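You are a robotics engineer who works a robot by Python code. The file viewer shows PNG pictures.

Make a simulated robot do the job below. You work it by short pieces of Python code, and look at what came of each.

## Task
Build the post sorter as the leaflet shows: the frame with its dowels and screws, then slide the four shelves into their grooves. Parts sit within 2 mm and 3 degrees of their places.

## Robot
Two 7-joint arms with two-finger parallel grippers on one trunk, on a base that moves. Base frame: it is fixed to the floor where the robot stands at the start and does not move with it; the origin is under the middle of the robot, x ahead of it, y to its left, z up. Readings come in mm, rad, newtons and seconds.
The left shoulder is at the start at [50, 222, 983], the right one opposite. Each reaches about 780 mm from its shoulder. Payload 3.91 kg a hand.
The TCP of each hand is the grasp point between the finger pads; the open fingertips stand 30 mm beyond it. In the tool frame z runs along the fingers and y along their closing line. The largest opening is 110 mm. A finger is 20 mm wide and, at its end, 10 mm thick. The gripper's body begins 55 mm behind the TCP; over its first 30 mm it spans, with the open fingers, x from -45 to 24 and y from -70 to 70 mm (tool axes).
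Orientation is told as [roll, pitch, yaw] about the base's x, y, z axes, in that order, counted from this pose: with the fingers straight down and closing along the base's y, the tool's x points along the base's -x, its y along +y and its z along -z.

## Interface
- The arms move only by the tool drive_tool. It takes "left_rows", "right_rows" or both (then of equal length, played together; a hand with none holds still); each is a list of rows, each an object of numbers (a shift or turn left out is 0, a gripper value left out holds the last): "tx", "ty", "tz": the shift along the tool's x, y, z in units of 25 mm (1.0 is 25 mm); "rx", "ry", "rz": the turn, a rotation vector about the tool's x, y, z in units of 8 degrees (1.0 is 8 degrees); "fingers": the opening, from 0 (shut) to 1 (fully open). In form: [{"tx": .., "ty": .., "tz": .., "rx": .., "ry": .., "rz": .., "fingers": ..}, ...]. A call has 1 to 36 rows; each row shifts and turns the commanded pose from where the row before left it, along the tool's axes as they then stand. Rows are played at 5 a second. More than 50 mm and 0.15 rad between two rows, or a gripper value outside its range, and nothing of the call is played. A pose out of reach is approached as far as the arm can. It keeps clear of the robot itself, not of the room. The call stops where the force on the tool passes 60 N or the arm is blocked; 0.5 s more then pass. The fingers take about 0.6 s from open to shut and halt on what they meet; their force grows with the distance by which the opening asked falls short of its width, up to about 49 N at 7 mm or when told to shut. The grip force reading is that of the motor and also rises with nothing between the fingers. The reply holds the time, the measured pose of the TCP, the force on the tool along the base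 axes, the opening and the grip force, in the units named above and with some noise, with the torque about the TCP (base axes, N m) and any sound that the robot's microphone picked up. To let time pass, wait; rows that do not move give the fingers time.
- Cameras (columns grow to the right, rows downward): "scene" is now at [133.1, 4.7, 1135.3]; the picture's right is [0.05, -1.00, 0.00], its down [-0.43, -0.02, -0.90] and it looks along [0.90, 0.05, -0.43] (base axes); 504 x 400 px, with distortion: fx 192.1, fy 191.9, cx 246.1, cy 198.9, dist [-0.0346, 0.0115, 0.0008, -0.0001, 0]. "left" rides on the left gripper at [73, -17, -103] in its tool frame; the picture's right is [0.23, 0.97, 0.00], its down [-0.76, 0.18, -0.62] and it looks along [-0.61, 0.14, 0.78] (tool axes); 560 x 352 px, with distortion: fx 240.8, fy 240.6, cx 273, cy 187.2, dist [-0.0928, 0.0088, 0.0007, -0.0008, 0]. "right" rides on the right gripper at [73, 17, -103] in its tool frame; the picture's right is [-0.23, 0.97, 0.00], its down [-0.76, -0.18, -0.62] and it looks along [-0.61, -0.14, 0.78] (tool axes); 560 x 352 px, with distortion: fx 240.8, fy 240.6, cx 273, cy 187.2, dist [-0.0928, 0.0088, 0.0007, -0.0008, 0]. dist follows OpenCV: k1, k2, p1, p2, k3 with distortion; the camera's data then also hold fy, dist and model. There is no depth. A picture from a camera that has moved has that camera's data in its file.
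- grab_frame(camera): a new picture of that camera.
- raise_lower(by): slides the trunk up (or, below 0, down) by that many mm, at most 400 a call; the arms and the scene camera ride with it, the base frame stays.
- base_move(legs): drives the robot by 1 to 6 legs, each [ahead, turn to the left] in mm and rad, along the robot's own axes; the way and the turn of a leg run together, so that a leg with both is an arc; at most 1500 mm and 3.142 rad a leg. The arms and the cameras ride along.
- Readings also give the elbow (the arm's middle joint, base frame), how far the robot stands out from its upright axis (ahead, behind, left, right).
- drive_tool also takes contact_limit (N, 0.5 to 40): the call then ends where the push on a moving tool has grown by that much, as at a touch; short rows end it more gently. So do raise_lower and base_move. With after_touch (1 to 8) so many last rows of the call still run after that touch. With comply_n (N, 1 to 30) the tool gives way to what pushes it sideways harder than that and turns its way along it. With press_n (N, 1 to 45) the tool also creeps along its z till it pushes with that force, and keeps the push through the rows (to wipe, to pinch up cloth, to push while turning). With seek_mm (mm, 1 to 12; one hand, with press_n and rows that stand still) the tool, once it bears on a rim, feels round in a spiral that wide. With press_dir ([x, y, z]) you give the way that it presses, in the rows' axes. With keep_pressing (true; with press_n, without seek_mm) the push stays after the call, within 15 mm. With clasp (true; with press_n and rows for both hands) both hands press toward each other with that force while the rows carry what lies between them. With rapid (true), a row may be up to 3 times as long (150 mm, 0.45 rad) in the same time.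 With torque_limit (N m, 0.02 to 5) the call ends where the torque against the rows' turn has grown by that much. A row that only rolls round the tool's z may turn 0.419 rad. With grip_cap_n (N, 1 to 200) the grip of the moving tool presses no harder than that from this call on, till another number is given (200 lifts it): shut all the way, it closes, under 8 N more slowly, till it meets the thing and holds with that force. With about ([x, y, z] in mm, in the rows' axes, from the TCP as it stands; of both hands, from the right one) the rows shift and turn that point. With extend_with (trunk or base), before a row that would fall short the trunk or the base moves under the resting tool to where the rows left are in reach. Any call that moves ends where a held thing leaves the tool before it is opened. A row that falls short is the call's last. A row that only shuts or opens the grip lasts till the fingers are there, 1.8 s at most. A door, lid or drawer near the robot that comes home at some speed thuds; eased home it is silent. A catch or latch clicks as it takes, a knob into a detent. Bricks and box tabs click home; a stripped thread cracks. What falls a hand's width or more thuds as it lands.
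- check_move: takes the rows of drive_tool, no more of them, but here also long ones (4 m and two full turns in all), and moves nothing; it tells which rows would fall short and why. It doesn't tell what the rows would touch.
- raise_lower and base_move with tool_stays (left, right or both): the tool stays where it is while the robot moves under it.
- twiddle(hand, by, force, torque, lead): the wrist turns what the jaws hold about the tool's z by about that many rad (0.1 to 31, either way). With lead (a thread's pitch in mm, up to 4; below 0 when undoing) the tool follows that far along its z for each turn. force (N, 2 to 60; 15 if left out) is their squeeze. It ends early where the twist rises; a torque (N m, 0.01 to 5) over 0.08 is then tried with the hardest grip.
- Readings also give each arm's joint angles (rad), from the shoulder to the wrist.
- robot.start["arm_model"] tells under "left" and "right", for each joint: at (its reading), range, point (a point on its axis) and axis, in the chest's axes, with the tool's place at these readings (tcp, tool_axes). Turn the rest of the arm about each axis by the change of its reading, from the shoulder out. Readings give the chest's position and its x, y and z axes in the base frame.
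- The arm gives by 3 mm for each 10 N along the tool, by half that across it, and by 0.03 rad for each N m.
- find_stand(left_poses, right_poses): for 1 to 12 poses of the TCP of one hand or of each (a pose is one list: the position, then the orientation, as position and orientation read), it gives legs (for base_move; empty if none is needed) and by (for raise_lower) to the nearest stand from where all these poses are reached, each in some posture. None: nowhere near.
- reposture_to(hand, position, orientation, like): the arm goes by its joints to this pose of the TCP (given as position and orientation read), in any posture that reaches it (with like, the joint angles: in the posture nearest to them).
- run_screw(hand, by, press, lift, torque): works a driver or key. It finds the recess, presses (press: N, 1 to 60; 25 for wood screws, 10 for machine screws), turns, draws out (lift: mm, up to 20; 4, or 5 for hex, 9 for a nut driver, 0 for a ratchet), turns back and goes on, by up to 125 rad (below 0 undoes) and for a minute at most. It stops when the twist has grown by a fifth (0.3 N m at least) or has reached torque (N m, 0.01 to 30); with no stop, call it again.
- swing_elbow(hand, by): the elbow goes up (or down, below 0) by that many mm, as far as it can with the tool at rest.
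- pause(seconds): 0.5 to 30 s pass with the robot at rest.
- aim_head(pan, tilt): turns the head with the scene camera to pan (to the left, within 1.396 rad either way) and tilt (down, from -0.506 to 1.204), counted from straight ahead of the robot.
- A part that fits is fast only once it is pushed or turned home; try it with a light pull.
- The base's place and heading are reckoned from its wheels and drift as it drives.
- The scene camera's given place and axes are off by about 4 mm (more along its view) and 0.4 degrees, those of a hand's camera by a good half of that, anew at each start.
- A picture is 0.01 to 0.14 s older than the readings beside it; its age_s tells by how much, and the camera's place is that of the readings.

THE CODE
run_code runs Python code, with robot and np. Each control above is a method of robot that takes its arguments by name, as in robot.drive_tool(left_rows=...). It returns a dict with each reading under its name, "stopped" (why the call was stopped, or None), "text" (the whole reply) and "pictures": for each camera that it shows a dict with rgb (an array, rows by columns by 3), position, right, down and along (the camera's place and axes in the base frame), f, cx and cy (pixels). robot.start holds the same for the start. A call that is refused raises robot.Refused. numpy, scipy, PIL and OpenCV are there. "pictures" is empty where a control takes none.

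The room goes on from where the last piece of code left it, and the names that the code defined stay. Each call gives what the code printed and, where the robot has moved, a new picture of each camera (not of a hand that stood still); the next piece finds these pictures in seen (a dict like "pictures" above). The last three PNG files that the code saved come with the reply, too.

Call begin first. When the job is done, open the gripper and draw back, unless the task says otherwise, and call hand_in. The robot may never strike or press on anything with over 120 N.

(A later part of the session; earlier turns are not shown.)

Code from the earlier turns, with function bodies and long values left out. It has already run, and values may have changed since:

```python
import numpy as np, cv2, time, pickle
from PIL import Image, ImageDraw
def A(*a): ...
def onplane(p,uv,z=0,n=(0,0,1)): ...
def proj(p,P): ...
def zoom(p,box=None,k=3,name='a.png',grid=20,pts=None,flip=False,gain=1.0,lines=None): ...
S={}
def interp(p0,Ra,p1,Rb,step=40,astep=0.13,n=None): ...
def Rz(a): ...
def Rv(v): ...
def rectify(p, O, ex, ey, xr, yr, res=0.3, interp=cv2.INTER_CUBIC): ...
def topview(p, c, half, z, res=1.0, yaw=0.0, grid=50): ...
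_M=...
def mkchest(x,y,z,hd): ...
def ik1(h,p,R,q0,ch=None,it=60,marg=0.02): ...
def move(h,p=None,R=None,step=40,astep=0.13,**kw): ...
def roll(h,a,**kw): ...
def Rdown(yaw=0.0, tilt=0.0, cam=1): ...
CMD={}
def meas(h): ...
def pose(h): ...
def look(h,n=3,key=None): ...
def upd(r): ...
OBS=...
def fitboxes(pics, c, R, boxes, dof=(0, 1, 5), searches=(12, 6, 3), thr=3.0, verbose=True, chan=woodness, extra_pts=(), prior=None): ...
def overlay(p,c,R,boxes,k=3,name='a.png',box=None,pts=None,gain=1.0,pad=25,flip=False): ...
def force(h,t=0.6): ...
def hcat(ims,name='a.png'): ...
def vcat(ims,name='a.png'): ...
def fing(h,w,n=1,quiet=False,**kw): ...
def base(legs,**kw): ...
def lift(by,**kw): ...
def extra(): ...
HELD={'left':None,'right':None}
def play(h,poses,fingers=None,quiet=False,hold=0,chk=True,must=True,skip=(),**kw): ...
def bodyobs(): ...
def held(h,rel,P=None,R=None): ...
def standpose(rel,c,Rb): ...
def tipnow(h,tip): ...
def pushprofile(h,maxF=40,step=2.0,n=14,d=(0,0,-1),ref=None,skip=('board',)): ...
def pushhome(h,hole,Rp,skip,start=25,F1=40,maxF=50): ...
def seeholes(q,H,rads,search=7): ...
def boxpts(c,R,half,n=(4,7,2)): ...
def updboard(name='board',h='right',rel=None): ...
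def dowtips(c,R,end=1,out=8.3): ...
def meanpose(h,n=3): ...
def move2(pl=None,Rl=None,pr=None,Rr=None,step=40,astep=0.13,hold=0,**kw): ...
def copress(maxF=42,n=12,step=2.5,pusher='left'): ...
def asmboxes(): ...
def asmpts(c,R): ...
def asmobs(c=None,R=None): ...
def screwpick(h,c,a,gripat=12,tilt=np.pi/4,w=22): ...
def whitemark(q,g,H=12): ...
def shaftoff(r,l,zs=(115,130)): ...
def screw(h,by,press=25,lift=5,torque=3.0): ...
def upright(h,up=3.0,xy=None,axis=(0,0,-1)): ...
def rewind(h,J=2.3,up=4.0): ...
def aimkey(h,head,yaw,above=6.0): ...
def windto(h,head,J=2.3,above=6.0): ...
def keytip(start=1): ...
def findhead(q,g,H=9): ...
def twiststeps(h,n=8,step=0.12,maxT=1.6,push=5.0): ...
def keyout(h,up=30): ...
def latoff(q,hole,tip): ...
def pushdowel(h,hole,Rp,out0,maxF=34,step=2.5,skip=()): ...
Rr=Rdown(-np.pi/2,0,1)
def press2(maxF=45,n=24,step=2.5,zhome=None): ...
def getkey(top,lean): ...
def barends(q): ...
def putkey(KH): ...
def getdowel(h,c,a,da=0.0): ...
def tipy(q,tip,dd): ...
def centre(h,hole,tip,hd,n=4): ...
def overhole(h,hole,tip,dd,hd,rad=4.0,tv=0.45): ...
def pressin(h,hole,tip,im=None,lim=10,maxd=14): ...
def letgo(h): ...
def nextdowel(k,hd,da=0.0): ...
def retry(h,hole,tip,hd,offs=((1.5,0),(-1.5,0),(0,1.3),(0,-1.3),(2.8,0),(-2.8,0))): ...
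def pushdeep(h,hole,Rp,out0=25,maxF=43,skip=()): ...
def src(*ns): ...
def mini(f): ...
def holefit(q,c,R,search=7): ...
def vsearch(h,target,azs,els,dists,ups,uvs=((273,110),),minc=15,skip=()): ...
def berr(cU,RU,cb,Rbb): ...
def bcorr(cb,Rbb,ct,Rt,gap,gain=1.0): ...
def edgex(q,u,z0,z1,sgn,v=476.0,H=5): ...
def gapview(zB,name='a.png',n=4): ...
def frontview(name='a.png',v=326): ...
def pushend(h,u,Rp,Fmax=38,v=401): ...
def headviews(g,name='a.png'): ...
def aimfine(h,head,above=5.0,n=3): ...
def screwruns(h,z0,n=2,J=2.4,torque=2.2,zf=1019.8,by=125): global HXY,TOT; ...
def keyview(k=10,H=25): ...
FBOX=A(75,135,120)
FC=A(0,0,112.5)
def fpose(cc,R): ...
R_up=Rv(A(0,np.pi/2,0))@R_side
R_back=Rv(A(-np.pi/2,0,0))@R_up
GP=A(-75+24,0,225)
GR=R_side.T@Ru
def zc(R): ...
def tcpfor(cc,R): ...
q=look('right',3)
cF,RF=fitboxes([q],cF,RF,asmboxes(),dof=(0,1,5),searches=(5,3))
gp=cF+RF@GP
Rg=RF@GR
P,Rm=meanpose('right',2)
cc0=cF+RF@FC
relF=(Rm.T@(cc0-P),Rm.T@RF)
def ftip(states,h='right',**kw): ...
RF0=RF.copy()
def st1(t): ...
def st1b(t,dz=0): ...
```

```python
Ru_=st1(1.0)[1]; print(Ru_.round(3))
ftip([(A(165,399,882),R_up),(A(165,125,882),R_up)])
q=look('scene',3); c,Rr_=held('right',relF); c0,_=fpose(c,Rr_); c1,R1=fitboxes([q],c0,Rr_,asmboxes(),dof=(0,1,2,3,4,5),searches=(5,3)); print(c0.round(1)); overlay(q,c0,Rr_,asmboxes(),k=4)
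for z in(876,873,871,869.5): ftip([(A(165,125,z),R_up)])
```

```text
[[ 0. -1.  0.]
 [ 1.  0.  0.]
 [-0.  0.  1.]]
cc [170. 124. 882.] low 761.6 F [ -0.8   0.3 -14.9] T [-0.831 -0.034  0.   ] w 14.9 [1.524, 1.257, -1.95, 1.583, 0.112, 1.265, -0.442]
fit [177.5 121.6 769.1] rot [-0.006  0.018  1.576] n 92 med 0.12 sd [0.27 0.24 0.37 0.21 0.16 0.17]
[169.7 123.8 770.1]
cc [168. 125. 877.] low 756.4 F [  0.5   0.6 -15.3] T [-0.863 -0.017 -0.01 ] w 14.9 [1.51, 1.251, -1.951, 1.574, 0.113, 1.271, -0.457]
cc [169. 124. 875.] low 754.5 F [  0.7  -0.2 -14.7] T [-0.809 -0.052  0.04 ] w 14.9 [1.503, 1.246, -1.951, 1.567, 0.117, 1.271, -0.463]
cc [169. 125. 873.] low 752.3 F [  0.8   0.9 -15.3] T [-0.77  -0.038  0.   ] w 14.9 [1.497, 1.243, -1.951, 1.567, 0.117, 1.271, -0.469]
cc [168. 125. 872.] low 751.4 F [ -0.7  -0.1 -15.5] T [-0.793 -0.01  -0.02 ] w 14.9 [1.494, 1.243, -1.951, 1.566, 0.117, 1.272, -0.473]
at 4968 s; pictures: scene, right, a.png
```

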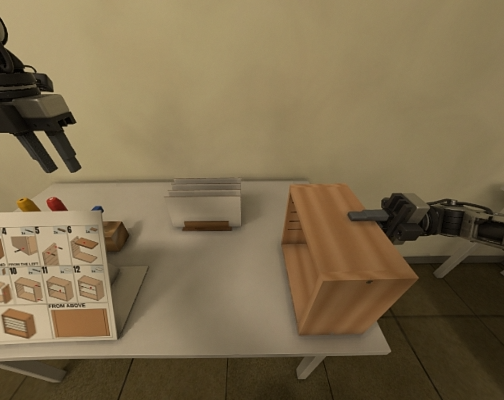

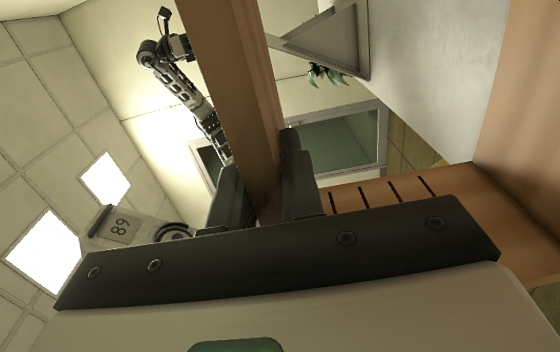

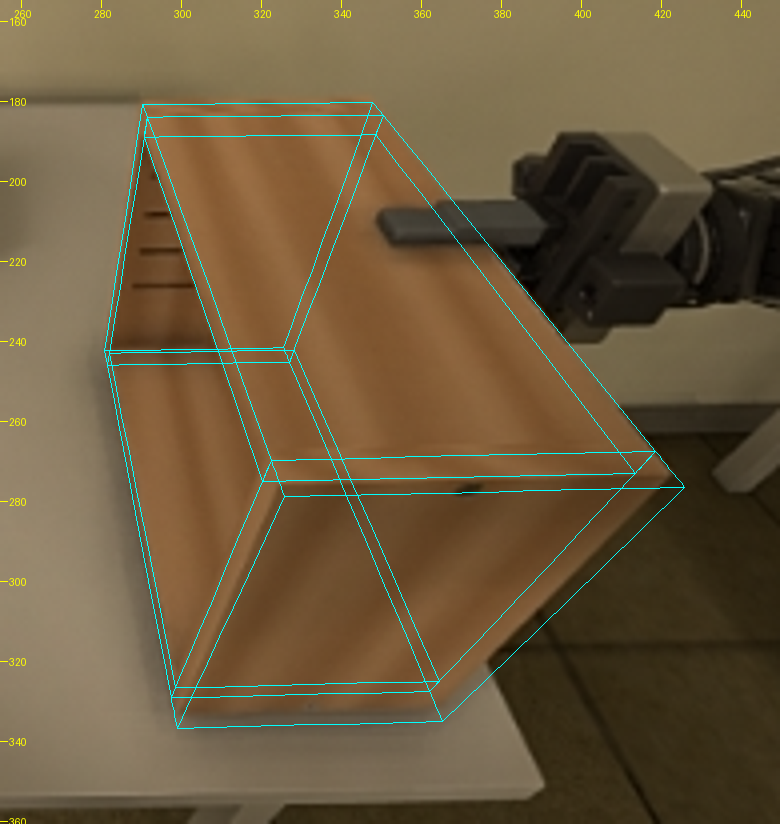

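```python
for z in(868,866.5,865):
    ftip([(A(162,125,z),R_up)])
    if S['right_ft_force'][2]>-11: break
dz=z-870; print(dz)
def st2(t,dz=0,vE=200):
    R=Rv(A(-t*np.pi/2,0,0))@R_up; return A(162,vE,750+dz)+R@A(-75,0,120),R
ftip([st2(t,dz+1) for t in np.linspace(0,0.15,4)[1:]])
ftip([st2(t,dz+1) for t in np.linspace(0.15,0.35,4)[1:]])
```

```text
cc [167. 124. 870.] low 750.0 F [ -0.1  -0.3 -14.7] T [-0.779 -0.049 -0.03 ] w 14.9 [1.489, 1.248, -1.951, 1.574, 0.117, 1.269, -0.482]
cc [165. 126. 870.] low 750.1 F [ -0.4  -0.1 -13.4] T [-0.68 -0.13 -0.01] w 14.9 [1.485, 1.248, -1.951, 1.573, 0.12, 1.269, -0.487]
cc [165. 126. 871.] low 750.5 F [ 1.  -0.4 -6.8] T [-0.512 -0.102 -0.09 ] w 14.9 [1.48, 1.248, -1.951, 1.571, 0.126, 1.272, -0.49]
-5
cc [165. 155. 884.] low 750.4 F [ 0.1 -1.  -8.8] T [-0.328 -0.033 -0.09 ] w 14.9 [1.681, 1.236, -1.986, 1.787, -0.101, 0.986, -0.229]
cc [166. 201. 890.] low 748.7 F [ 2.8  0.2 -7.4] T [-0.058 -0.026  0.   ] w 14.9 [1.977, 0.995, -2.142, 1.944, -0.391, 0.689, 0.216]
at 4977 s; pictures: scene, right
```

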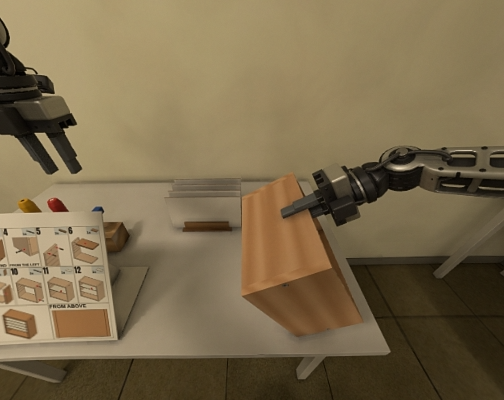

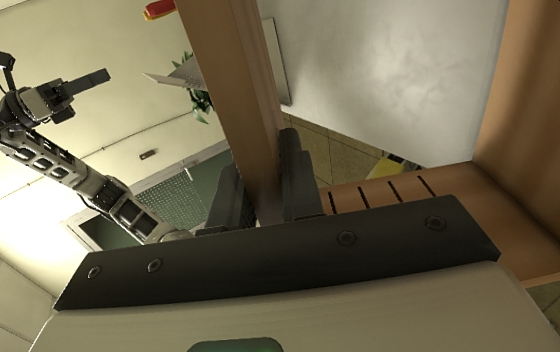

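```python
ftip([st2(t,-3) for t in np.linspace(0.35,0.6,5)[1:]])
ftip([st2(t,-1) for t in np.linspace(0.6,0.8,4)[1:]])
ftip([st2(t,0) for t in np.linspace(0.8,0.97,4)[1:]])
```

```text
cc [165. 254. 883.] low 751.5 F [-1.4  2.6 -1.6] T [ 0.01   0.001 -0.22 ] w 14.9 [2.203, 0.431, -2.314, 1.897, -0.531, 0.508, 0.682]
cc [165. 292. 861.] low 751.8 F [-0.4 -0.4 -8.9] T [-0.222  0.008  0.01 ] w 14.9 [2.222, -0.054, -2.375, 1.66, -0.518, 0.592, 0.92]
cc [164. 318. 833.] low 752.0 F [ 1.3  1.  -7. ] T [-0.242  0.006  0.02 ] w 14.9 [2.042, -0.312, -2.321, 1.342, -0.745, 0.887, 1.171]
at 4986 s; pictures: scene, right
```

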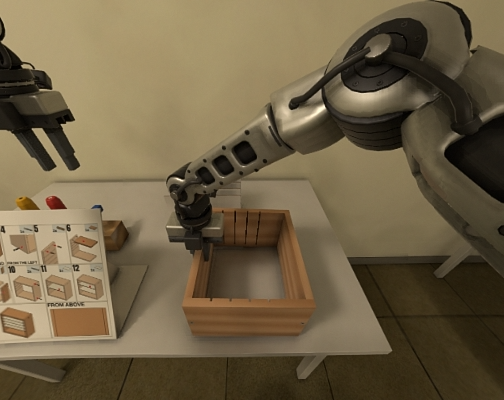

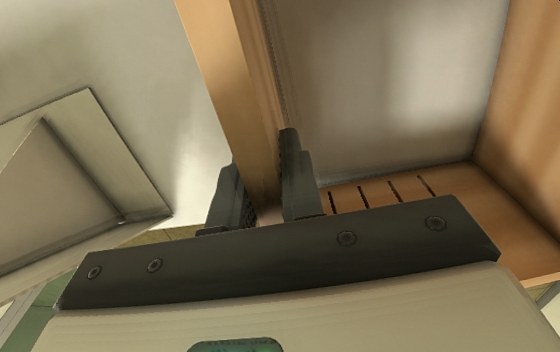

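```python
ftip([st2(0.99,0)]); ftip([st2(1.0,0)])
for d in(-1.5,-3,-4.5,-6):
    if S['right_ft_force'][2]>-2.0: break
    ftip([st2(1.0,d)])
c,Rr_=held('right',relF); cF,RF=fpose(c,Rr_)
fing('right',45,3); HELD['right']=None
P,Rm=meas('right'); CMD['right']=[P,Rm,1]; move('right',P+A(0,0,70),step=10,quiet=True)
cF[2]=825; RF=R_back.copy(); asmobs(cF,RF)
move('right',A(150,230,1010),Rdown(0,0,1),quiet=True,fingers=100); move('right',A(165,200,1040),Rr,quiet=True); print(S['right_joint angles'])
q=look('right',3); cF,RF=fitboxes([q],cF,RF,asmboxes(),dof=(0,1,5),searches=(8,5,3)); asmobs(cF,RF); overlay(q,cF,RF,asmboxes(),k=2,box=(0,0,560,352))
```

```text
cc [166. 319. 829.] low 751.5 F [ 0.1  1.7 -6.4] T [-0.139 -0.014 -0.03 ] w 14.9 [1.998, -0.34, -2.316, 1.293, -0.785, 0.929, 1.194]
cc [165. 321. 827.] low 751.4 F [ 0.2  2.8 -2.7] T [-0.323  0.017 -0.03 ] w 14.9 [1.972, -0.344, -2.297, 1.267, -0.824, 0.965, 1.213]
cc [165. 321. 827.] low 751.4 F [-0.9  2.6  2.4] T [-0.244  0.025 -0.02 ] w 14.9 [1.958, -0.333, -2.278, 1.267, -0.853, 0.979, 1.225]
R p [166.  433.5 878.5] o [-0.002  0.006  3.14 ] F [-0.3 -0.6  0.2] T [-0.001  0.01  -0.01 ] w 44.8 g 0.1 
[2.405, 0.438, -2.271, 1.827, -0.873, 1.208, 2.552]
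solution.py:74: UserWarning: Gimbal lock detected. Setting third angle to zero since it is not possible to uniquely determine all angles.
fit [164.9 208.2 825. ] rot [-1.57   1.571  0.   ] n 66 med 0.26 sd [0.15 0.08 0.1 ]
at 4999 s; pictures: scene, right, a.png
```

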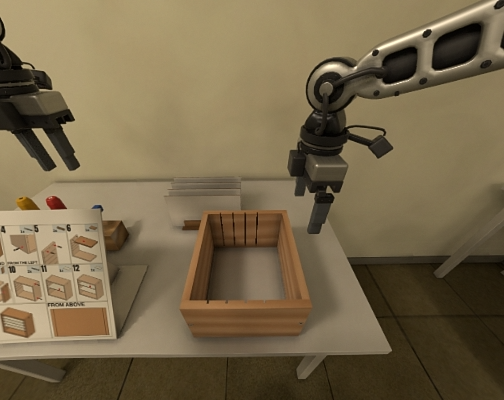

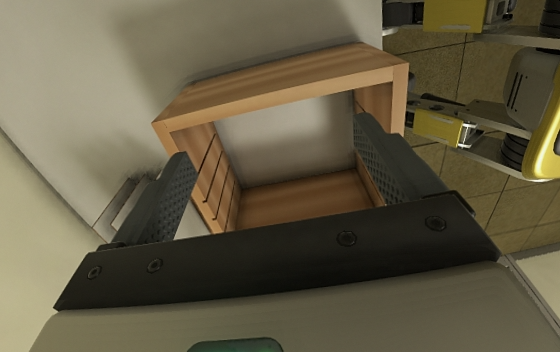

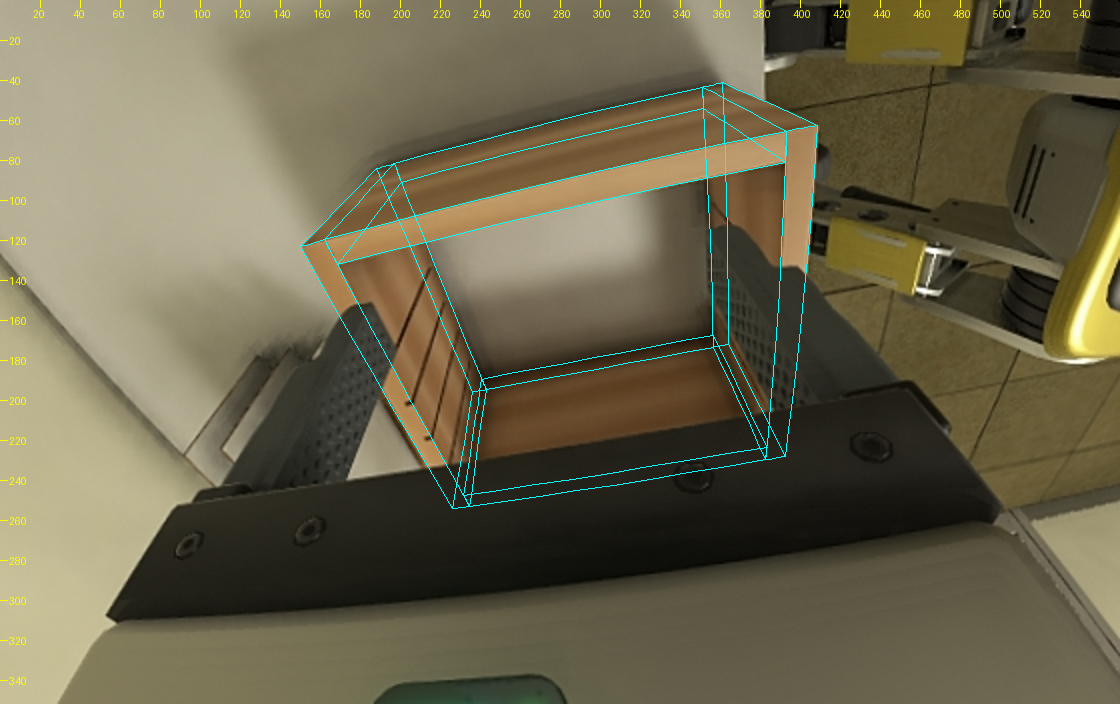

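```python
move('right',A(120,60,1040),quiet=True)
r=upd(robot.aim_head(pan=-0.35,tilt=1.1)); q=look('scene',2); zoom(q,k=2,name='a.png',grid=50)
topview(q,A(-100,250,0),(400,450),60,res=1.2,grid=100).save('b.png'); print(S['robot x, y, heading']); mini(bodyobs)
```

```text
[-241.822  321.3     -0.012]
bodyobs : chest () =c, Rc c, Rc A 45 0 165 () @ + Rc A 95 85 75 () OBS 'head'
at 5002 s; pictures: scene, right, a.png, b.png
```

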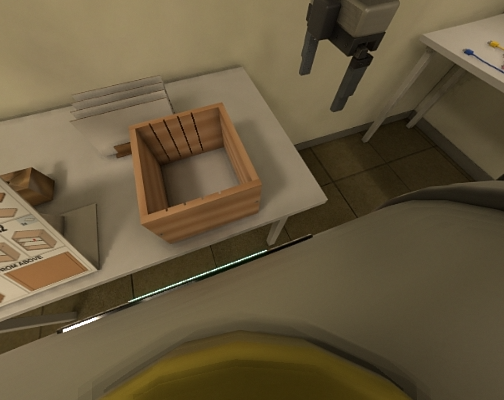

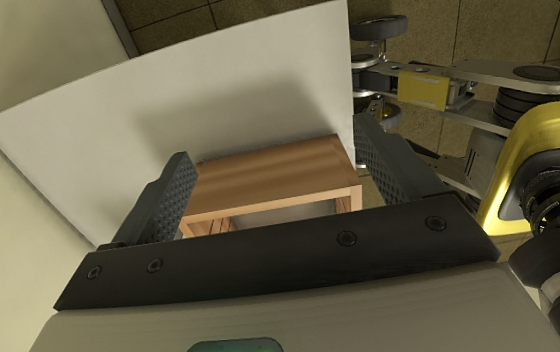

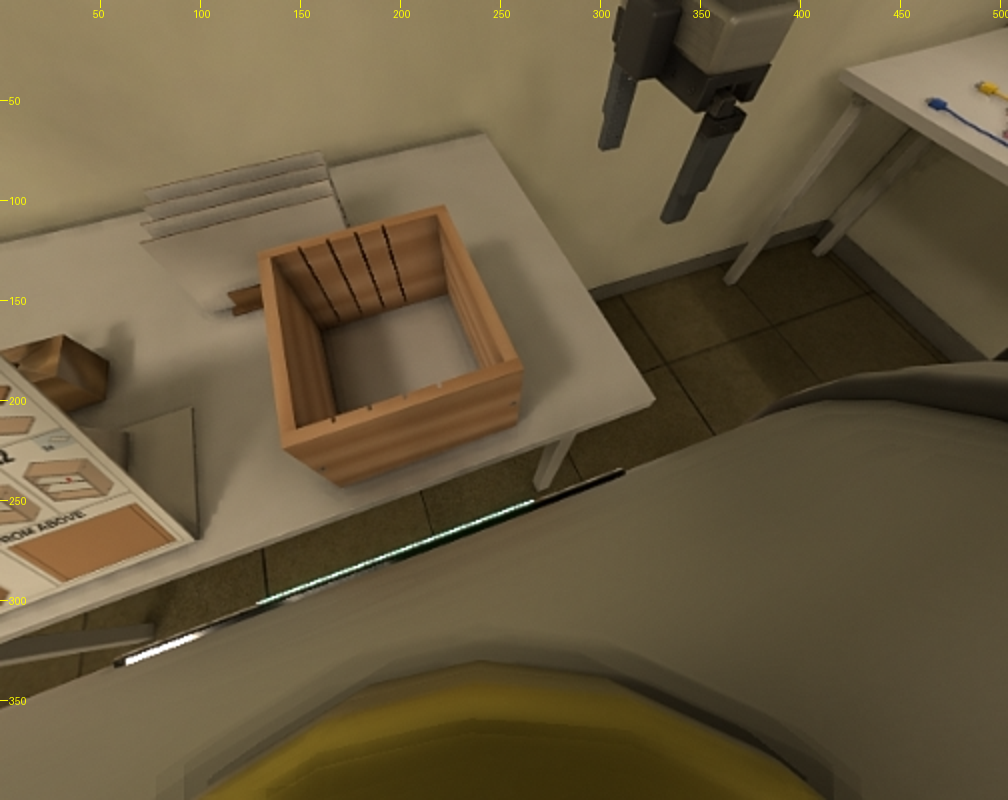

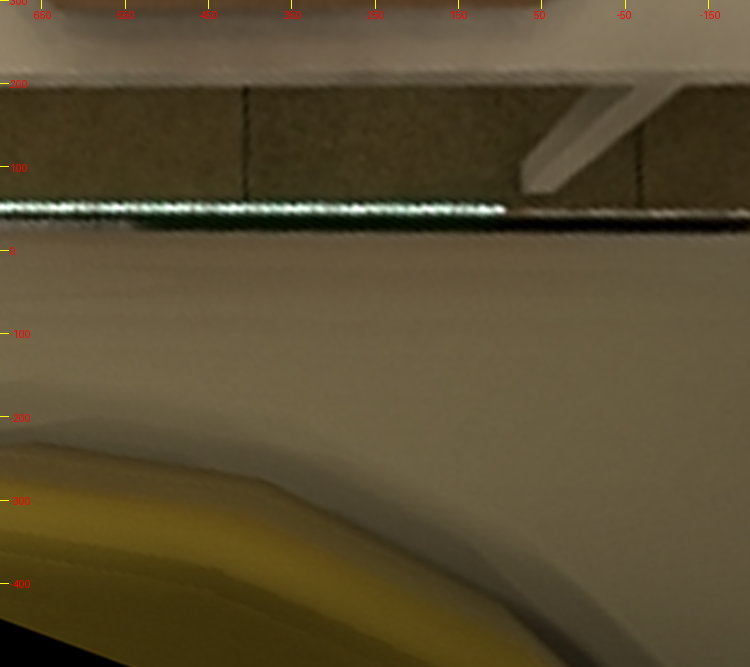

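```python
print('leg foot',onplane(q,np.array([[268,244.],[275,244]]),0))
qr=look('right',2); print('wheel',onplane(qr,np.array([[352,32.],[406,24],[378,16]]),90)); zoom(qr,(330,0,560,200),k=4,name='a.png')
for hd,bx,by in((-0.7,-215,320),(-0.8,-225,340),(-0.9,-225,340),(-0.7,-200,330)):
    o=[]
    for u in(385,498):
        for R_ in(Rr,Rdown(np.pi/2,0,1)):
            qq,ok=ik1('left',A(u,458,872),R_,A([1.8,0.7,-2.1,1.2,-1.3,1.2,-0.8 if R_ is Rr else 2.3]),mkchest(bx,by,1100,hd),it=200); o.append((ok,qq.round(1).tolist()))
    print(hd,bx,by,o)
```

```text
leg foot [[88.747 60.784  0.   ]
 [72.961 18.834  0.   ]]
wheel [[-182.033  138.72    90.   ]
 [-392.928  148.177   90.   ]
 [-283.765  101.869   90.   ]]
-0.7 -215 320 [(True, [2.1, 1.5, -2.3, 1.7, -1.6, 1.4, -0.7]), (True, [2.1, 1.5, -2.3, 1.7, -1.6, 1.4, 2.4]), (True, [1.9, 1.1, -2.2, 1.0, -1.3, 1.3, -1.1]), (True, [1.9, 1.1, -2.2, 1.0, -1.3, 1.3, 2.1])]
-0.8 -225 340 [(True, [2.2, 1.6, -2.3, 1.7, -1.6, 1.5, -0.7]), (True, [2.2, 1.6, -2.3, 1.7, -1.6, 1.5, 2.4]), (True, [1.9, 1.3, -2.2, 1.0, -1.3, 1.3, -1.1]), (True, [1.9, 1.3, -2.3, 1.0, -1.3, 1.3, 2.1])]
-0.9 -225 340 [(True, [2.3, 1.9, -2.2, 1.7, -1.8, 1.7, -0.7]), (True, [2.3, 1.9, -2.2, 1.7, -1.8, 1.7, 2.4]), (True, [2.1, 1.4, -2.3, 1.1, -1.4, 1.4, -1.1]), (True, [2.1, 1.4, -2.3, 1.1, -1.4, 1.4, 2.1])]
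-0.7 -200 330 [(True, [2.1, 1.5, -2.3, 1.8, -1.6, 1.4, -0.6]), (True, [2.2, 1.5, -2.3, 1.8, -1.6, 1.4, 2.5]), (True, [1.9, 1.2, -2.2, 1.1, -1.3, 1.3, -1.0]), (True, [1.9, 1.2, -2.2, 1.1, -1.3, 1.3, 2.1])]
at 5003 s; pictures: scene, a.png
```

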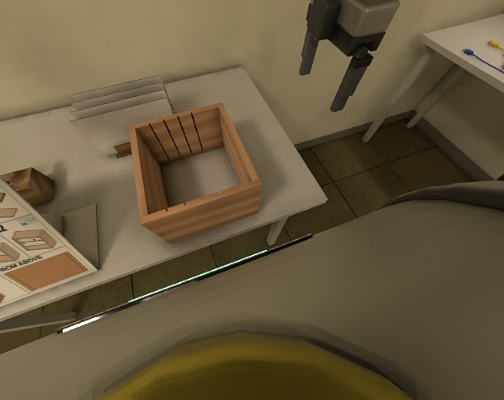

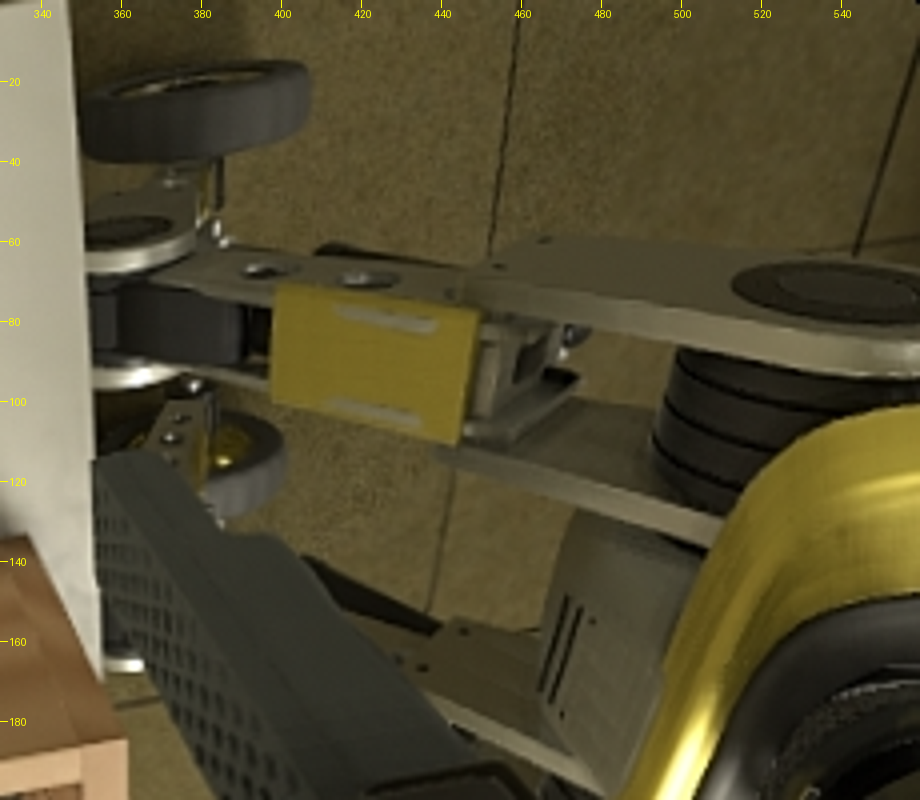

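```python
move('left',A(200,640,1150),quiet=True)
base([[14,0]]); base([[0,-0.4]])
q=look('left',1); zoom(q,k=2,name='a.png')
r=upd(robot.aim_head(pan=0.45,tilt=0.65)); print(S['stands out'],S['left_position'],S['right_position'])
```

```text
base [-227.712  320.927   -0.007] chest [-229.   319.7 1124.7]
base [-224.24   321.38    -0.389] chest [-229.   319.6 1124.7]
[539.0, 293.0, 518.0, 541.0] [ 298.4  448.6 1148.2] [   7.5  -55.8 1042.3]
at 5009 s; pictures: scene, right, left, a.png
```

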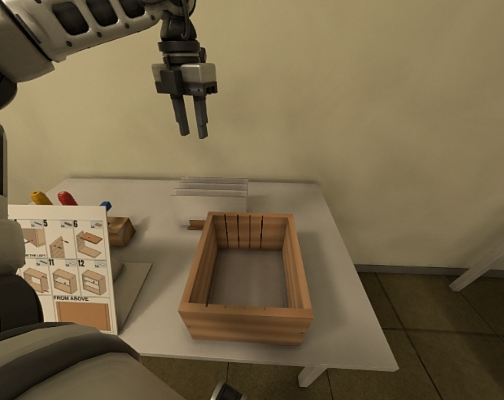

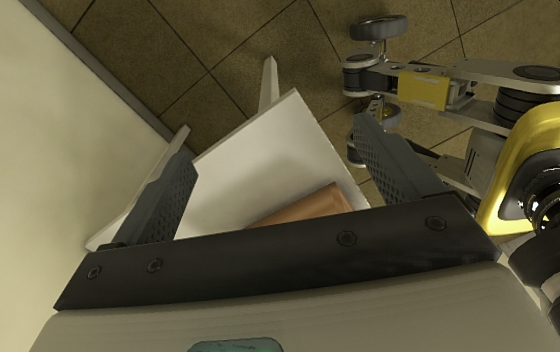

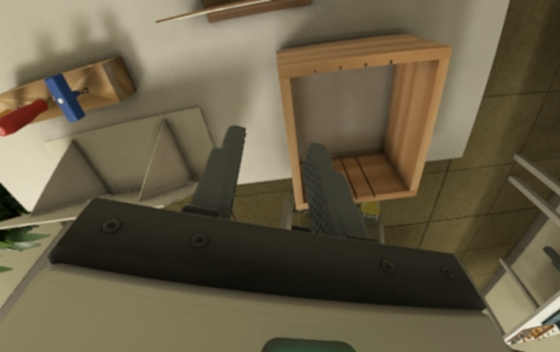

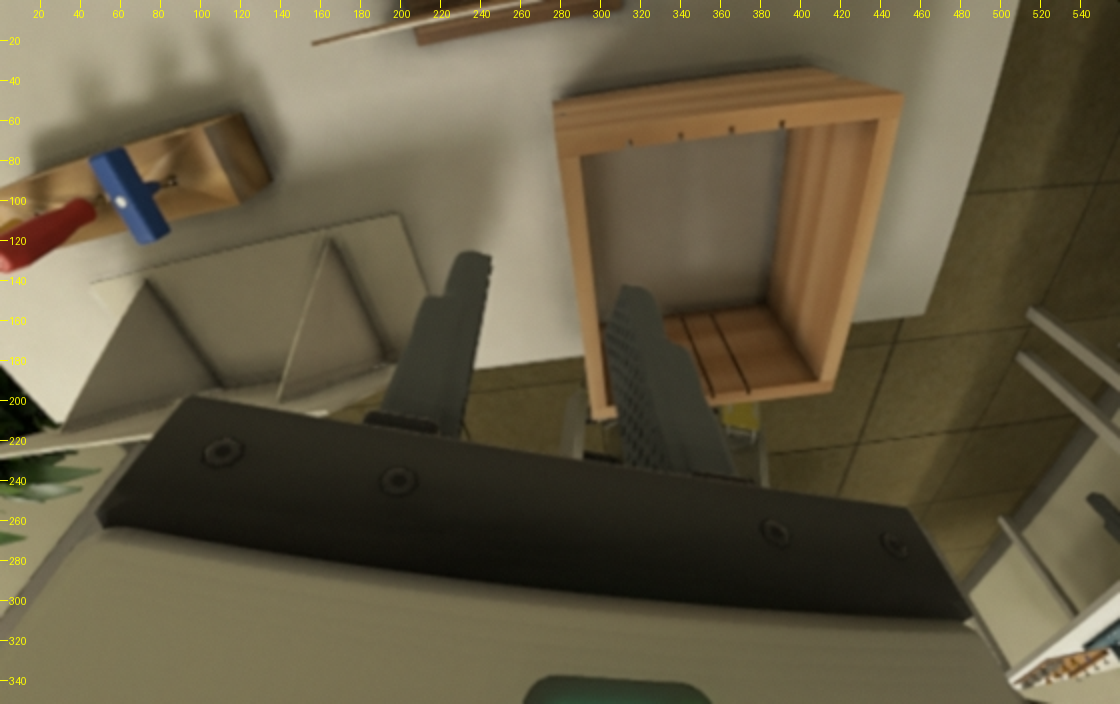

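```python
base([[0,-0.41]]); r=upd(robot.aim_head(pan=0.75,tilt=0.65))
move('left',A(235,330,1080),Rdown(0,0,1),quiet=True,fingers=60); print(S['left_joint angles'],S['left_elbow'])
q=look('left',3); qL1=q; cL,RL=fitboxes([q],cF,RF,asmboxes(),dof=(0,1,5),searches=(12,6,3)); overlay(q,cL,RL,asmboxes(),k=2,box=(0,0,560,352)); print(np.arctan2(RL[1,2],RL[0,2])-np.pi/2)
```

```text
base [-229.427  322.963   -0.806] chest [-229.   319.6 1124.7]
[2.477, 1.377, -2.016, 2.098, -1.196, 1.868, 1.543] [ 209.  599. 1180.]
fit [165.4 211.6 825. ] rot [-1.58   1.571  0.   ] n 80 med 0.21 sd [0.1  0.1  0.08]
0.009026519346254869
at 5015 s; pictures: scene, right, left, a.png
```

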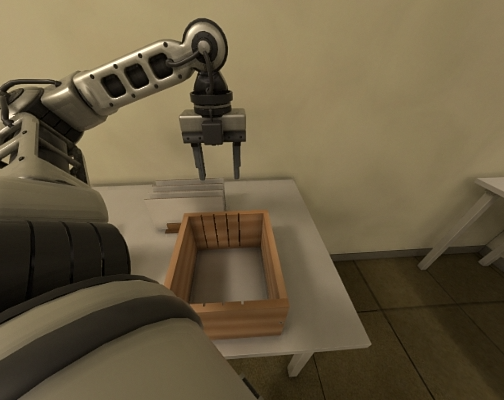

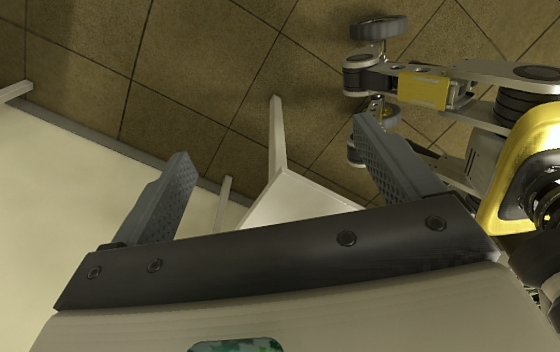

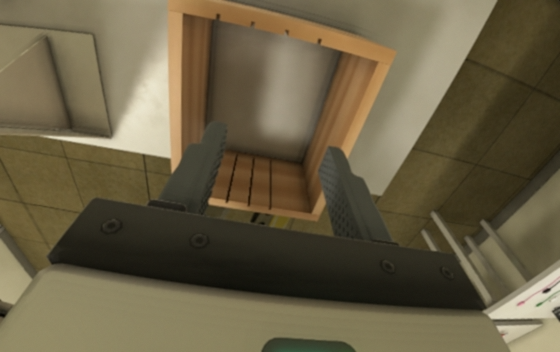

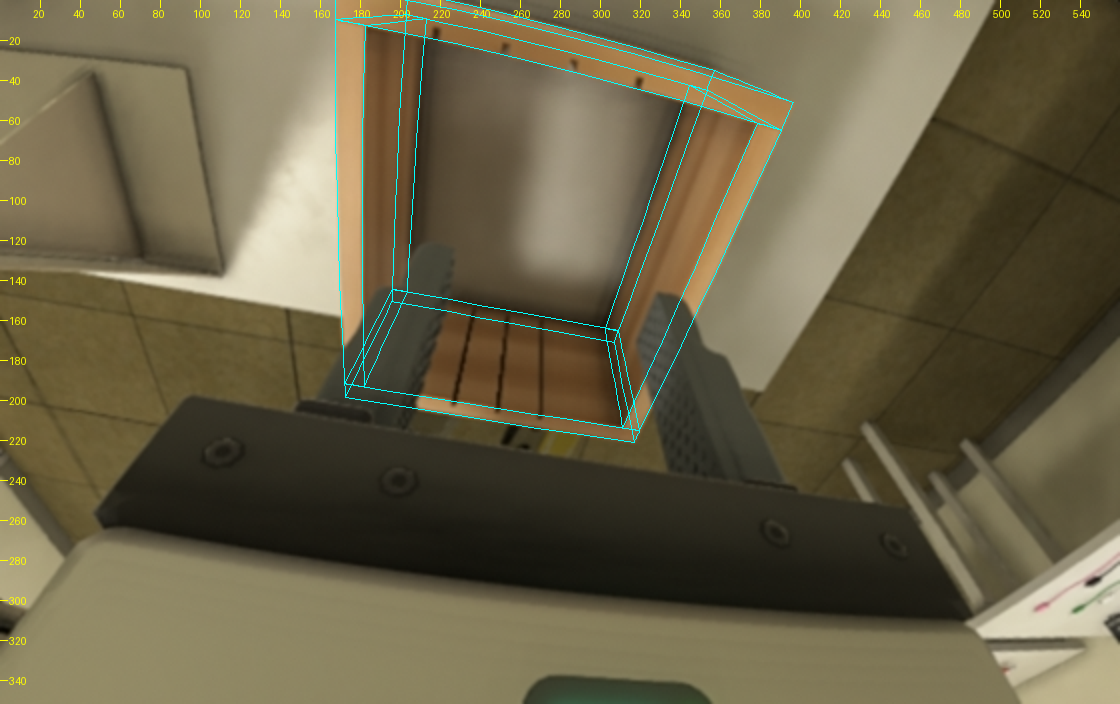

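```python
cF,RF=cL,RL; asmobs(cF,RF); m=_M['left']; print(m['lo'],m['hi'])
def best(h,p,R,ch,q0,n=14):
    rng=np.random.default_rng(0); b=None; m=_M[h]
    for i in range(n):
        q,ok=ik1(h,p,R,A(q0)+rng.normal(0,0.3,7)*(i>0),ch,it=100,marg=0.02)
        if ok:
            mg=float(np.minimum(q-m['lo'],m['hi']-q).min())
            if b is None or mg>b[0]: b=(round(mg,2),q.round(1).tolist())
    return b
for hd in(-0.806,-0.5):
  for cz in(1125,1200,1260):
    ch=mkchest(-229,319.6,cz,hd); print(hd,cz)
    for p,R,j7 in((A(165,290,1040),Rdown(0,0,-1),-1.5),(A(165,395,1040),Rdown(0,0,-1),-1.5),(A(165,395,885),Rdown(0,0,-1),-1.5),(A(385,458,1040),Rr,-0.7),(A(498,458,875),Rr,-1),(A(498,458,1030),Rr,-1)):
        print('    ',p,best('left',p,R,ch,[2.3,1.3,-2.1,1.9,-1.2,1.6,j7],6))
```

```text
[-1.152 -0.401 -2.566  0.035 -2.862 -2.007 -3.002] [2.967 2.566 2.566 2.513 2.862 2.007 3.002]
-0.806 1125
     [ 165.  290. 1040.] (0.19, [2.4, 1.3, -2.0, 2.3, -1.2, 1.6, -1.3])
     [ 165.  395. 1040.] (0.02, [2.3, 1.7, -1.7, 2.5, -1.2, 2.0, -1.5])
     [165. 395. 885.] None
     [ 385.  458. 1040.] (0.05, [2.3, 1.6, -1.9, 1.6, -1.6, 2.0, -0.8])
     [498. 458. 875.] (0.17, [1.9, 1.3, -2.4, 1.0, -1.2, 1.2, -1.1])
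     [ 498.  458. 1030.] (0.32, [2.2, 1.2, -2.2, 0.9, -1.4, 1.7, -1.1])
-0.806 1200
     [ 165.  290. 1040.] (0.11, [2.4, 1.3, -2.3, 2.4, -1.4, 1.4, -1.3])
     [ 165.  395. 1040.] None
     [165. 395. 885.] (0.07, [1.9, 1.7, -2.4, 2.4, -2.1, 1.3, -1.5])
     [ 385.  458. 1040.] (0.24, [2.4, 1.7, -2.2, 1.7, -1.6, 1.8, -0.8])
     [498. 458. 875.] (0.25, [1.6, 1.2, -2.3, 0.9, -1.1, 1.1, -1.2])
     [ 498.  458. 1030.] (0.26, [2.1, 1.3, -2.3, 1.0, -1.3, 1.5, -1.1])
-0.806 1260
     [ 165.  290. 1040.] (0.11, [2.2, 1.2, -2.4, 2.4, -1.6, 1.3, -1.2])
     [ 165.  395. 1040.] None
     [165. 395. 885.] (0.05, [1.7, 1.5, -2.5, 2.3, -2.2, 1.0, -1.4])
     [ 385.  458. 1040.] (0.32, [2.2, 1.7, -2.2, 1.7, -1.7, 1.6, -0.8])
     [498. 458. 875.] (0.34, [1.3, 1.1, -2.2, 0.7, -0.9, 1.0, -1.3])
     [ 498.  458. 1030.] (0.18, [2.0, 1.3, -2.4, 1.0, -1.2, 1.3, -1.1])
-0.5 1125
     [ 165.  290. 1040.] (0.44, [2.3, 0.8, -2.0, 2.1, -1.1, 1.4, -1.5])
     [ 165.  395. 1040.] (0.24, [2.4, 1.2, -2.0, 2.3, -1.2, 1.6, -1.6])
     [165. 395. 885.] (0.18, [2.0, 1.2, -2.3, 2.3, -1.7, 1.2, -1.5])
     [ 385.  458. 1040.] (0.39, [2.2, 1.0, -2.1, 1.4, -1.3, 1.6, -0.8])
     [498. 458. 875.] (0.4, [1.6, 0.6, -2.1, 0.4, -1.1, 1.4, -1.3])
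     [ 498.  458. 1030.] (0.27, [1.8, 0.6, -2.1, 0.3, -1.1, 1.7, -1.4])
-0.5 1200
     [ 165.  290. 1040.] (0.38, [2.1, 0.8, -2.1, 2.1, -1.3, 1.3, -1.4])
     [ 165.  395. 1040.] (0.17, [2.2, 1.2, -2.1, 2.3, -1.4, 1.4, -1.6])
     [165. 395. 885.] (0.27, [1.7, 1.1, -2.3, 2.2, -1.9, 1.1, -1.5])
     [ 385.  458. 1040.] (0.46, [2.0, 1.1, -2.1, 1.4, -1.4, 1.5, -0.8])
     [498. 458. 875.] None
     [ 498.  458. 1030.] (0.46, [1.7, 0.7, -2.1, 0.5, -1.2, 1.5, -1.3])
-0.5 1260
     [ 165.  290. 1040.] (0.38, [2.0, 0.7, -2.2, 2.1, -1.5, 1.1, -1.4])
     [ 165.  395. 1040.] (0.17, [2.0, 1.2, -2.2, 2.3, -1.6, 1.3, -1.5])
     [165. 395. 885.] (0.26, [1.6, 1.0, -2.3, 2.1, -2.0, 1.0, -1.4])
     [ 385.  458. 1040.] (0.45, [1.9, 1.1, -2.1, 1.4, -1.4, 1.3, -0.8])
     [498. 458. 875.] None
     [ 498.  458. 1030.] (0.44, [1.6, 0.7, -2.1, 0.5, -1.1, 1.4, -1.3])
at 5015 s; pictures: none, as the robot has not moved
```

```python
base([[0,0.225]]); r=upd(robot.aim_head(pan=0.55,tilt=0.65))
move('left',A(330,400,1060),Rdown(0,0,1),quiet=True); roll('left',np.pi/2,quiet=True); move('left',A(430,400,1010),Rr,quiet=True,fingers=100); print(S['left_joint angles'])
q=look('left',3); qS1=q; topview(q,A(440,458,0),(90,150),892,res=0.3,grid=20).save('a.png')
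```

```text
base [-229.918  318.893   -0.579] chest [-228.9  319.6 1124.7]
[1.977, 0.972, -1.995, 1.183, -1.33, 1.587, -0.834]
at 5022 s; pictures: scene, right, left, a.png
```

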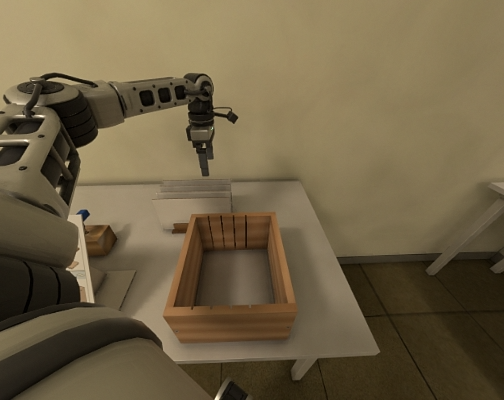

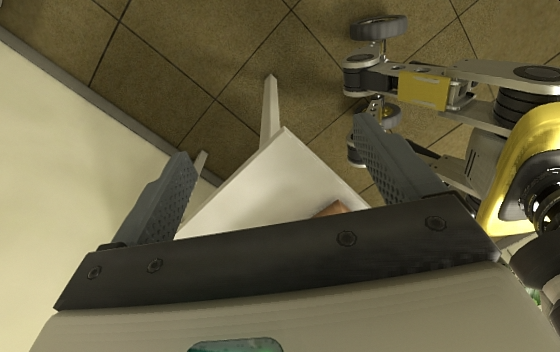

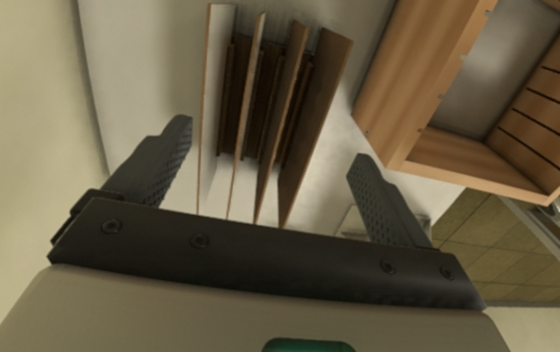

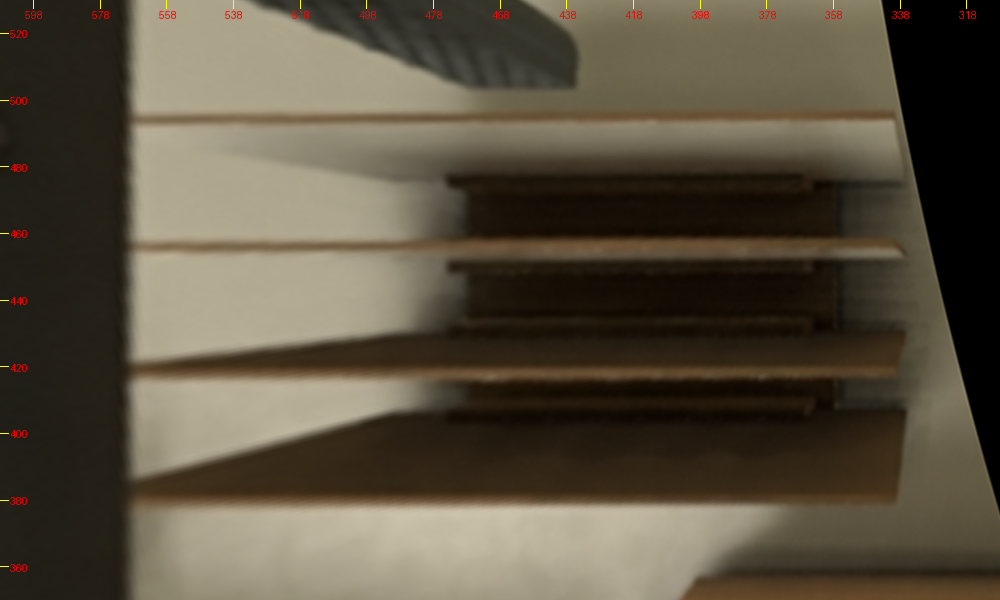

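```python
QS=[]
for p in((350,385,975),(470,385,975),(470,590,975),(350,590,975)):
    move('left',A(*p),Rr,quiet=True); QS.append(look('left',3))
ims=[topview(q,A(440,340 if i<2 else 588,0),(75,20),892,res=0.16,grid=10) for i,q in enumerate(QS)]; hcat(ims)
```

```text
at 5029 s; pictures: scene, left, a.png
```

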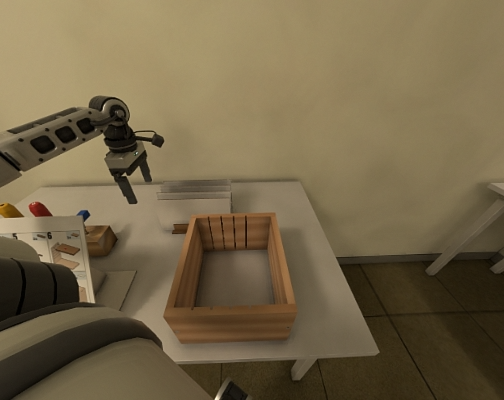

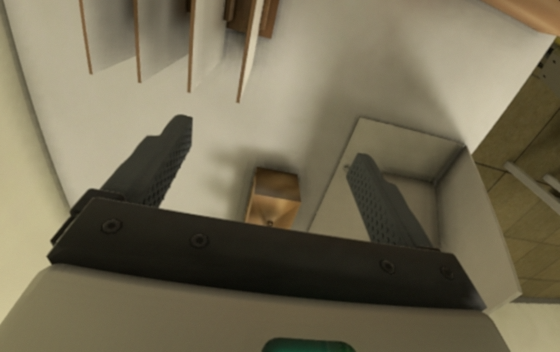

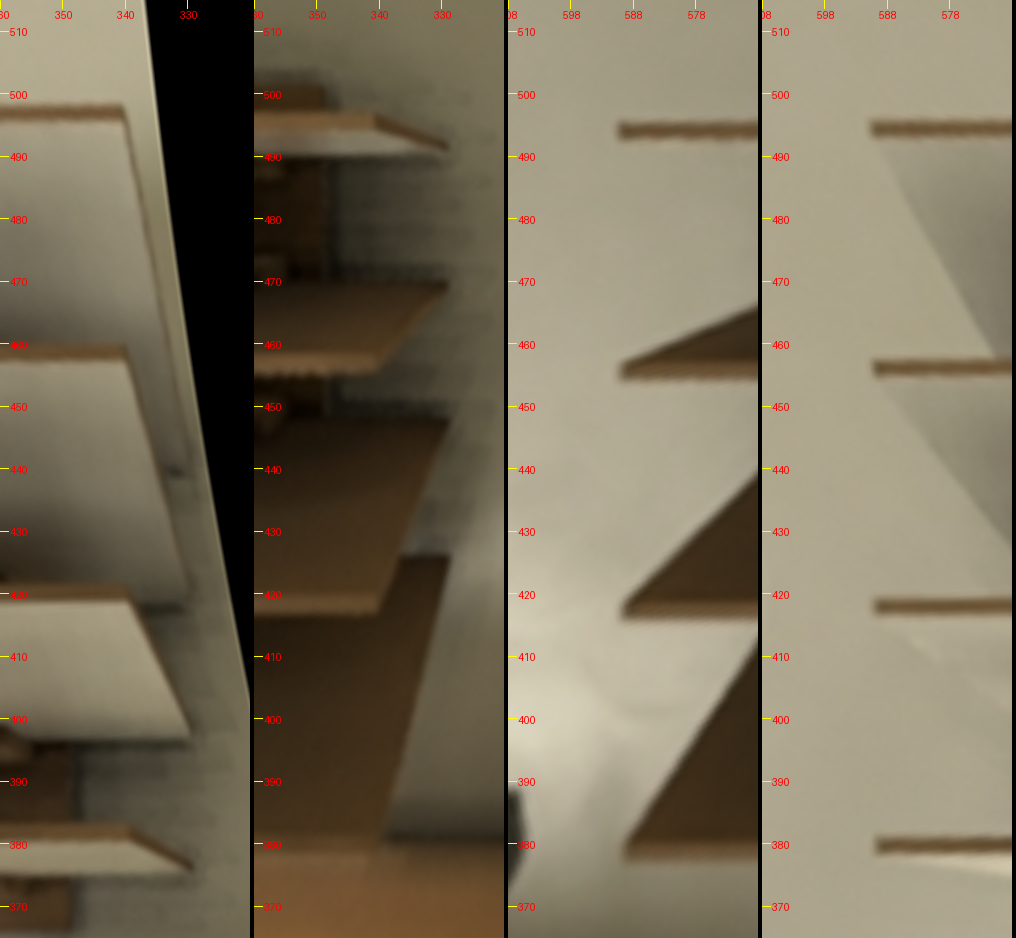

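```python
SH=[A(380.3,464.7,893.3),A(418.5,464.7,893.3),A(456.7,464.9,893.3),A(495.2,465.1,893.3)]; SYAW=0.008
OBS['shelves']=(A(437.7,464.8,822),Rz(SYAW),A(60,126,71.5)); OBS['rack']=(A(438,464,767.5),np.eye(3),A(76,90,17.5))
Ri=Rdown(0,0,-1)
move('left',A(340,420,1000),Rr,quiet=True); move('left',A(330,325,965),Ri,quiet=True); qB=look('left',4)
move('left',A(215,325,1080),Ri,quiet=True,fingers=110); qM=look('left',4)
move('left',A(90,325,965),Ri,quiet=True,fingers=100); qA=look('left',4); print(S['left_joint angles'])
cF,RF=fitboxes([qA,qB,qM],cF,RF,asmboxes(),dof=(0,1,5),searches=(8,5,3)); asmobs(cF,RF); print('yaw',np.arctan2(RF[1,2],RF[0,2])-np.pi/2)
for q_ in(qA,qB,qM): fitboxes([q_],cF,RF,asmboxes(),dof=(0,1),searches=(3,))
def notchview(q,side,res=0.12):
    im=rectify(q,cF+RF@A(-75,side*120,0),-RF[:,2],RF[:,1],(-200,-60),(-12,12) if side<0 else (-12,12),res); I=Image.fromarray(np.clip(im*1.2,0,255).astype(np.uint8)); D=ImageDraw.Draw(I)
    for g in range(60,201,10): D.line([((200-g)/res,0),((200-g)/res,10)],fill=(255,255,0)); D.text(((200-g)/res-8,11),str(g),fill=(255,0,0))
    for g in(-10,-5,0,5,10): D.line([(0,(g+12)/res),(15,(g+12)/res)],fill=(255,255,0)); D.text((17,(g+12)/res-5),str(g),fill=(255,0,0))
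    return I
vcat([notchview(qB,-1),notchview(qA,1)])
```

```text
[2.033, 0.983, -1.937, 2.512, -1.4, 1.382, -1.1]
fit [163.9 210.4 825. ] rot [-1.574  1.571  0.   ] n 149 med 0.35 sd [0.09 0.07 0.05]
yaw 0.0031999614701001544
fit [164.2 210.2 825. ] rot [-1.574  1.571  0.   ] n 56 med 0.34 sd [0.05 0.16]
fit [163.5 209.7 825. ] rot [-1.574  1.571  0.   ] n 37 med 0.25 sd [0.07 0.12]
fit [163.7 210.5 825. ] rot [-1.574  1.571  0.   ] n 56 med 0.17 sd [0.13 0.09]
at 5037 s; pictures: scene, left, a.png
```

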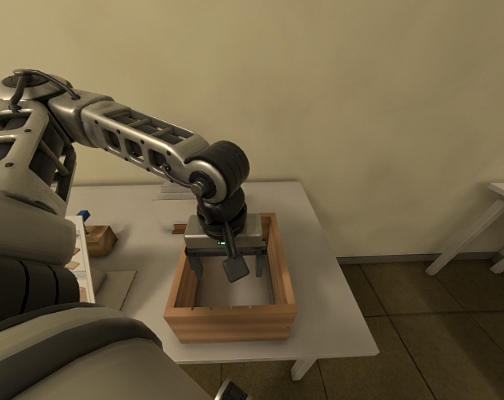

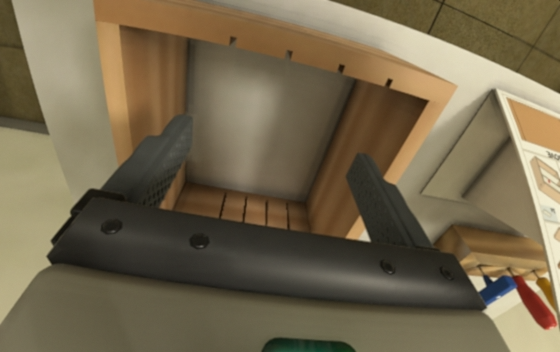

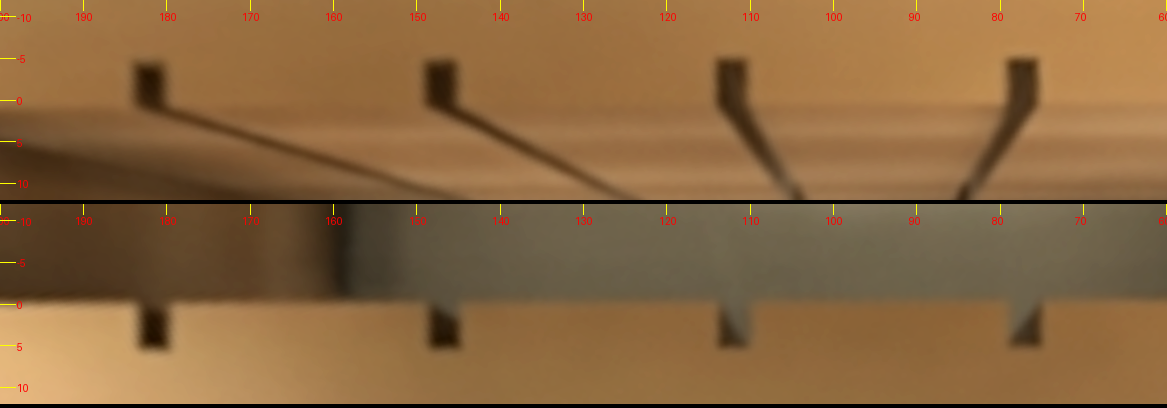

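```python
GZ=[77.4,112.3,147.2,182.1]; Rs=Rz(SYAW)@Rr; GD=15.
def shelfu(q,k,vs=(-40,20)):
    # offset of shelf k's top edge from its nominal line, seen in picture q
    im=rectify(q,SH[k],Rz(SYAW)[:,0],Rz(SYAW)[:,1],(-8,8.01),vs,0.1).astype(float); return im
def toshelf(k):
    p,R=pose('left')
    if p[2]<1000: move('left',A(p[0],p[1],1000),quiet=True)
    move('left',A(SH[k][0],SH[k][1],1000),Rs,quiet=True,fingers=24); move('left',SH[k]+A(0,0,42),Rs,quiet=True,step=20)
    q=look('left',3); print(S['left_joint angles'],(q['P']-SH[k]).round(1))
    L=[proj(q,np.array([SH[k]+Rz(SYAW)@A(s*1.5,t,0) for t in np.linspace(-60,-10,6)])) for s in(1,-1)]
    hcat([zoom(q,(200,0,350,200),k=4,name=None,gain=1.2),topview(q,SH[k]+A(0,-35,0),(12,30),SH[k][2],res=0.1,grid=5)]); return q
q=toshelf(0)
```

```text
tight: hand ('shelves', 11.8, 3) arm ('leaf', 87.3, 3)
[1.923, 1.281, -2.039, 1.553, -1.47, 1.443, -0.744] [-0.6 -1.3 40.2]
at 5043 s; pictures: scene, left, a.png
```

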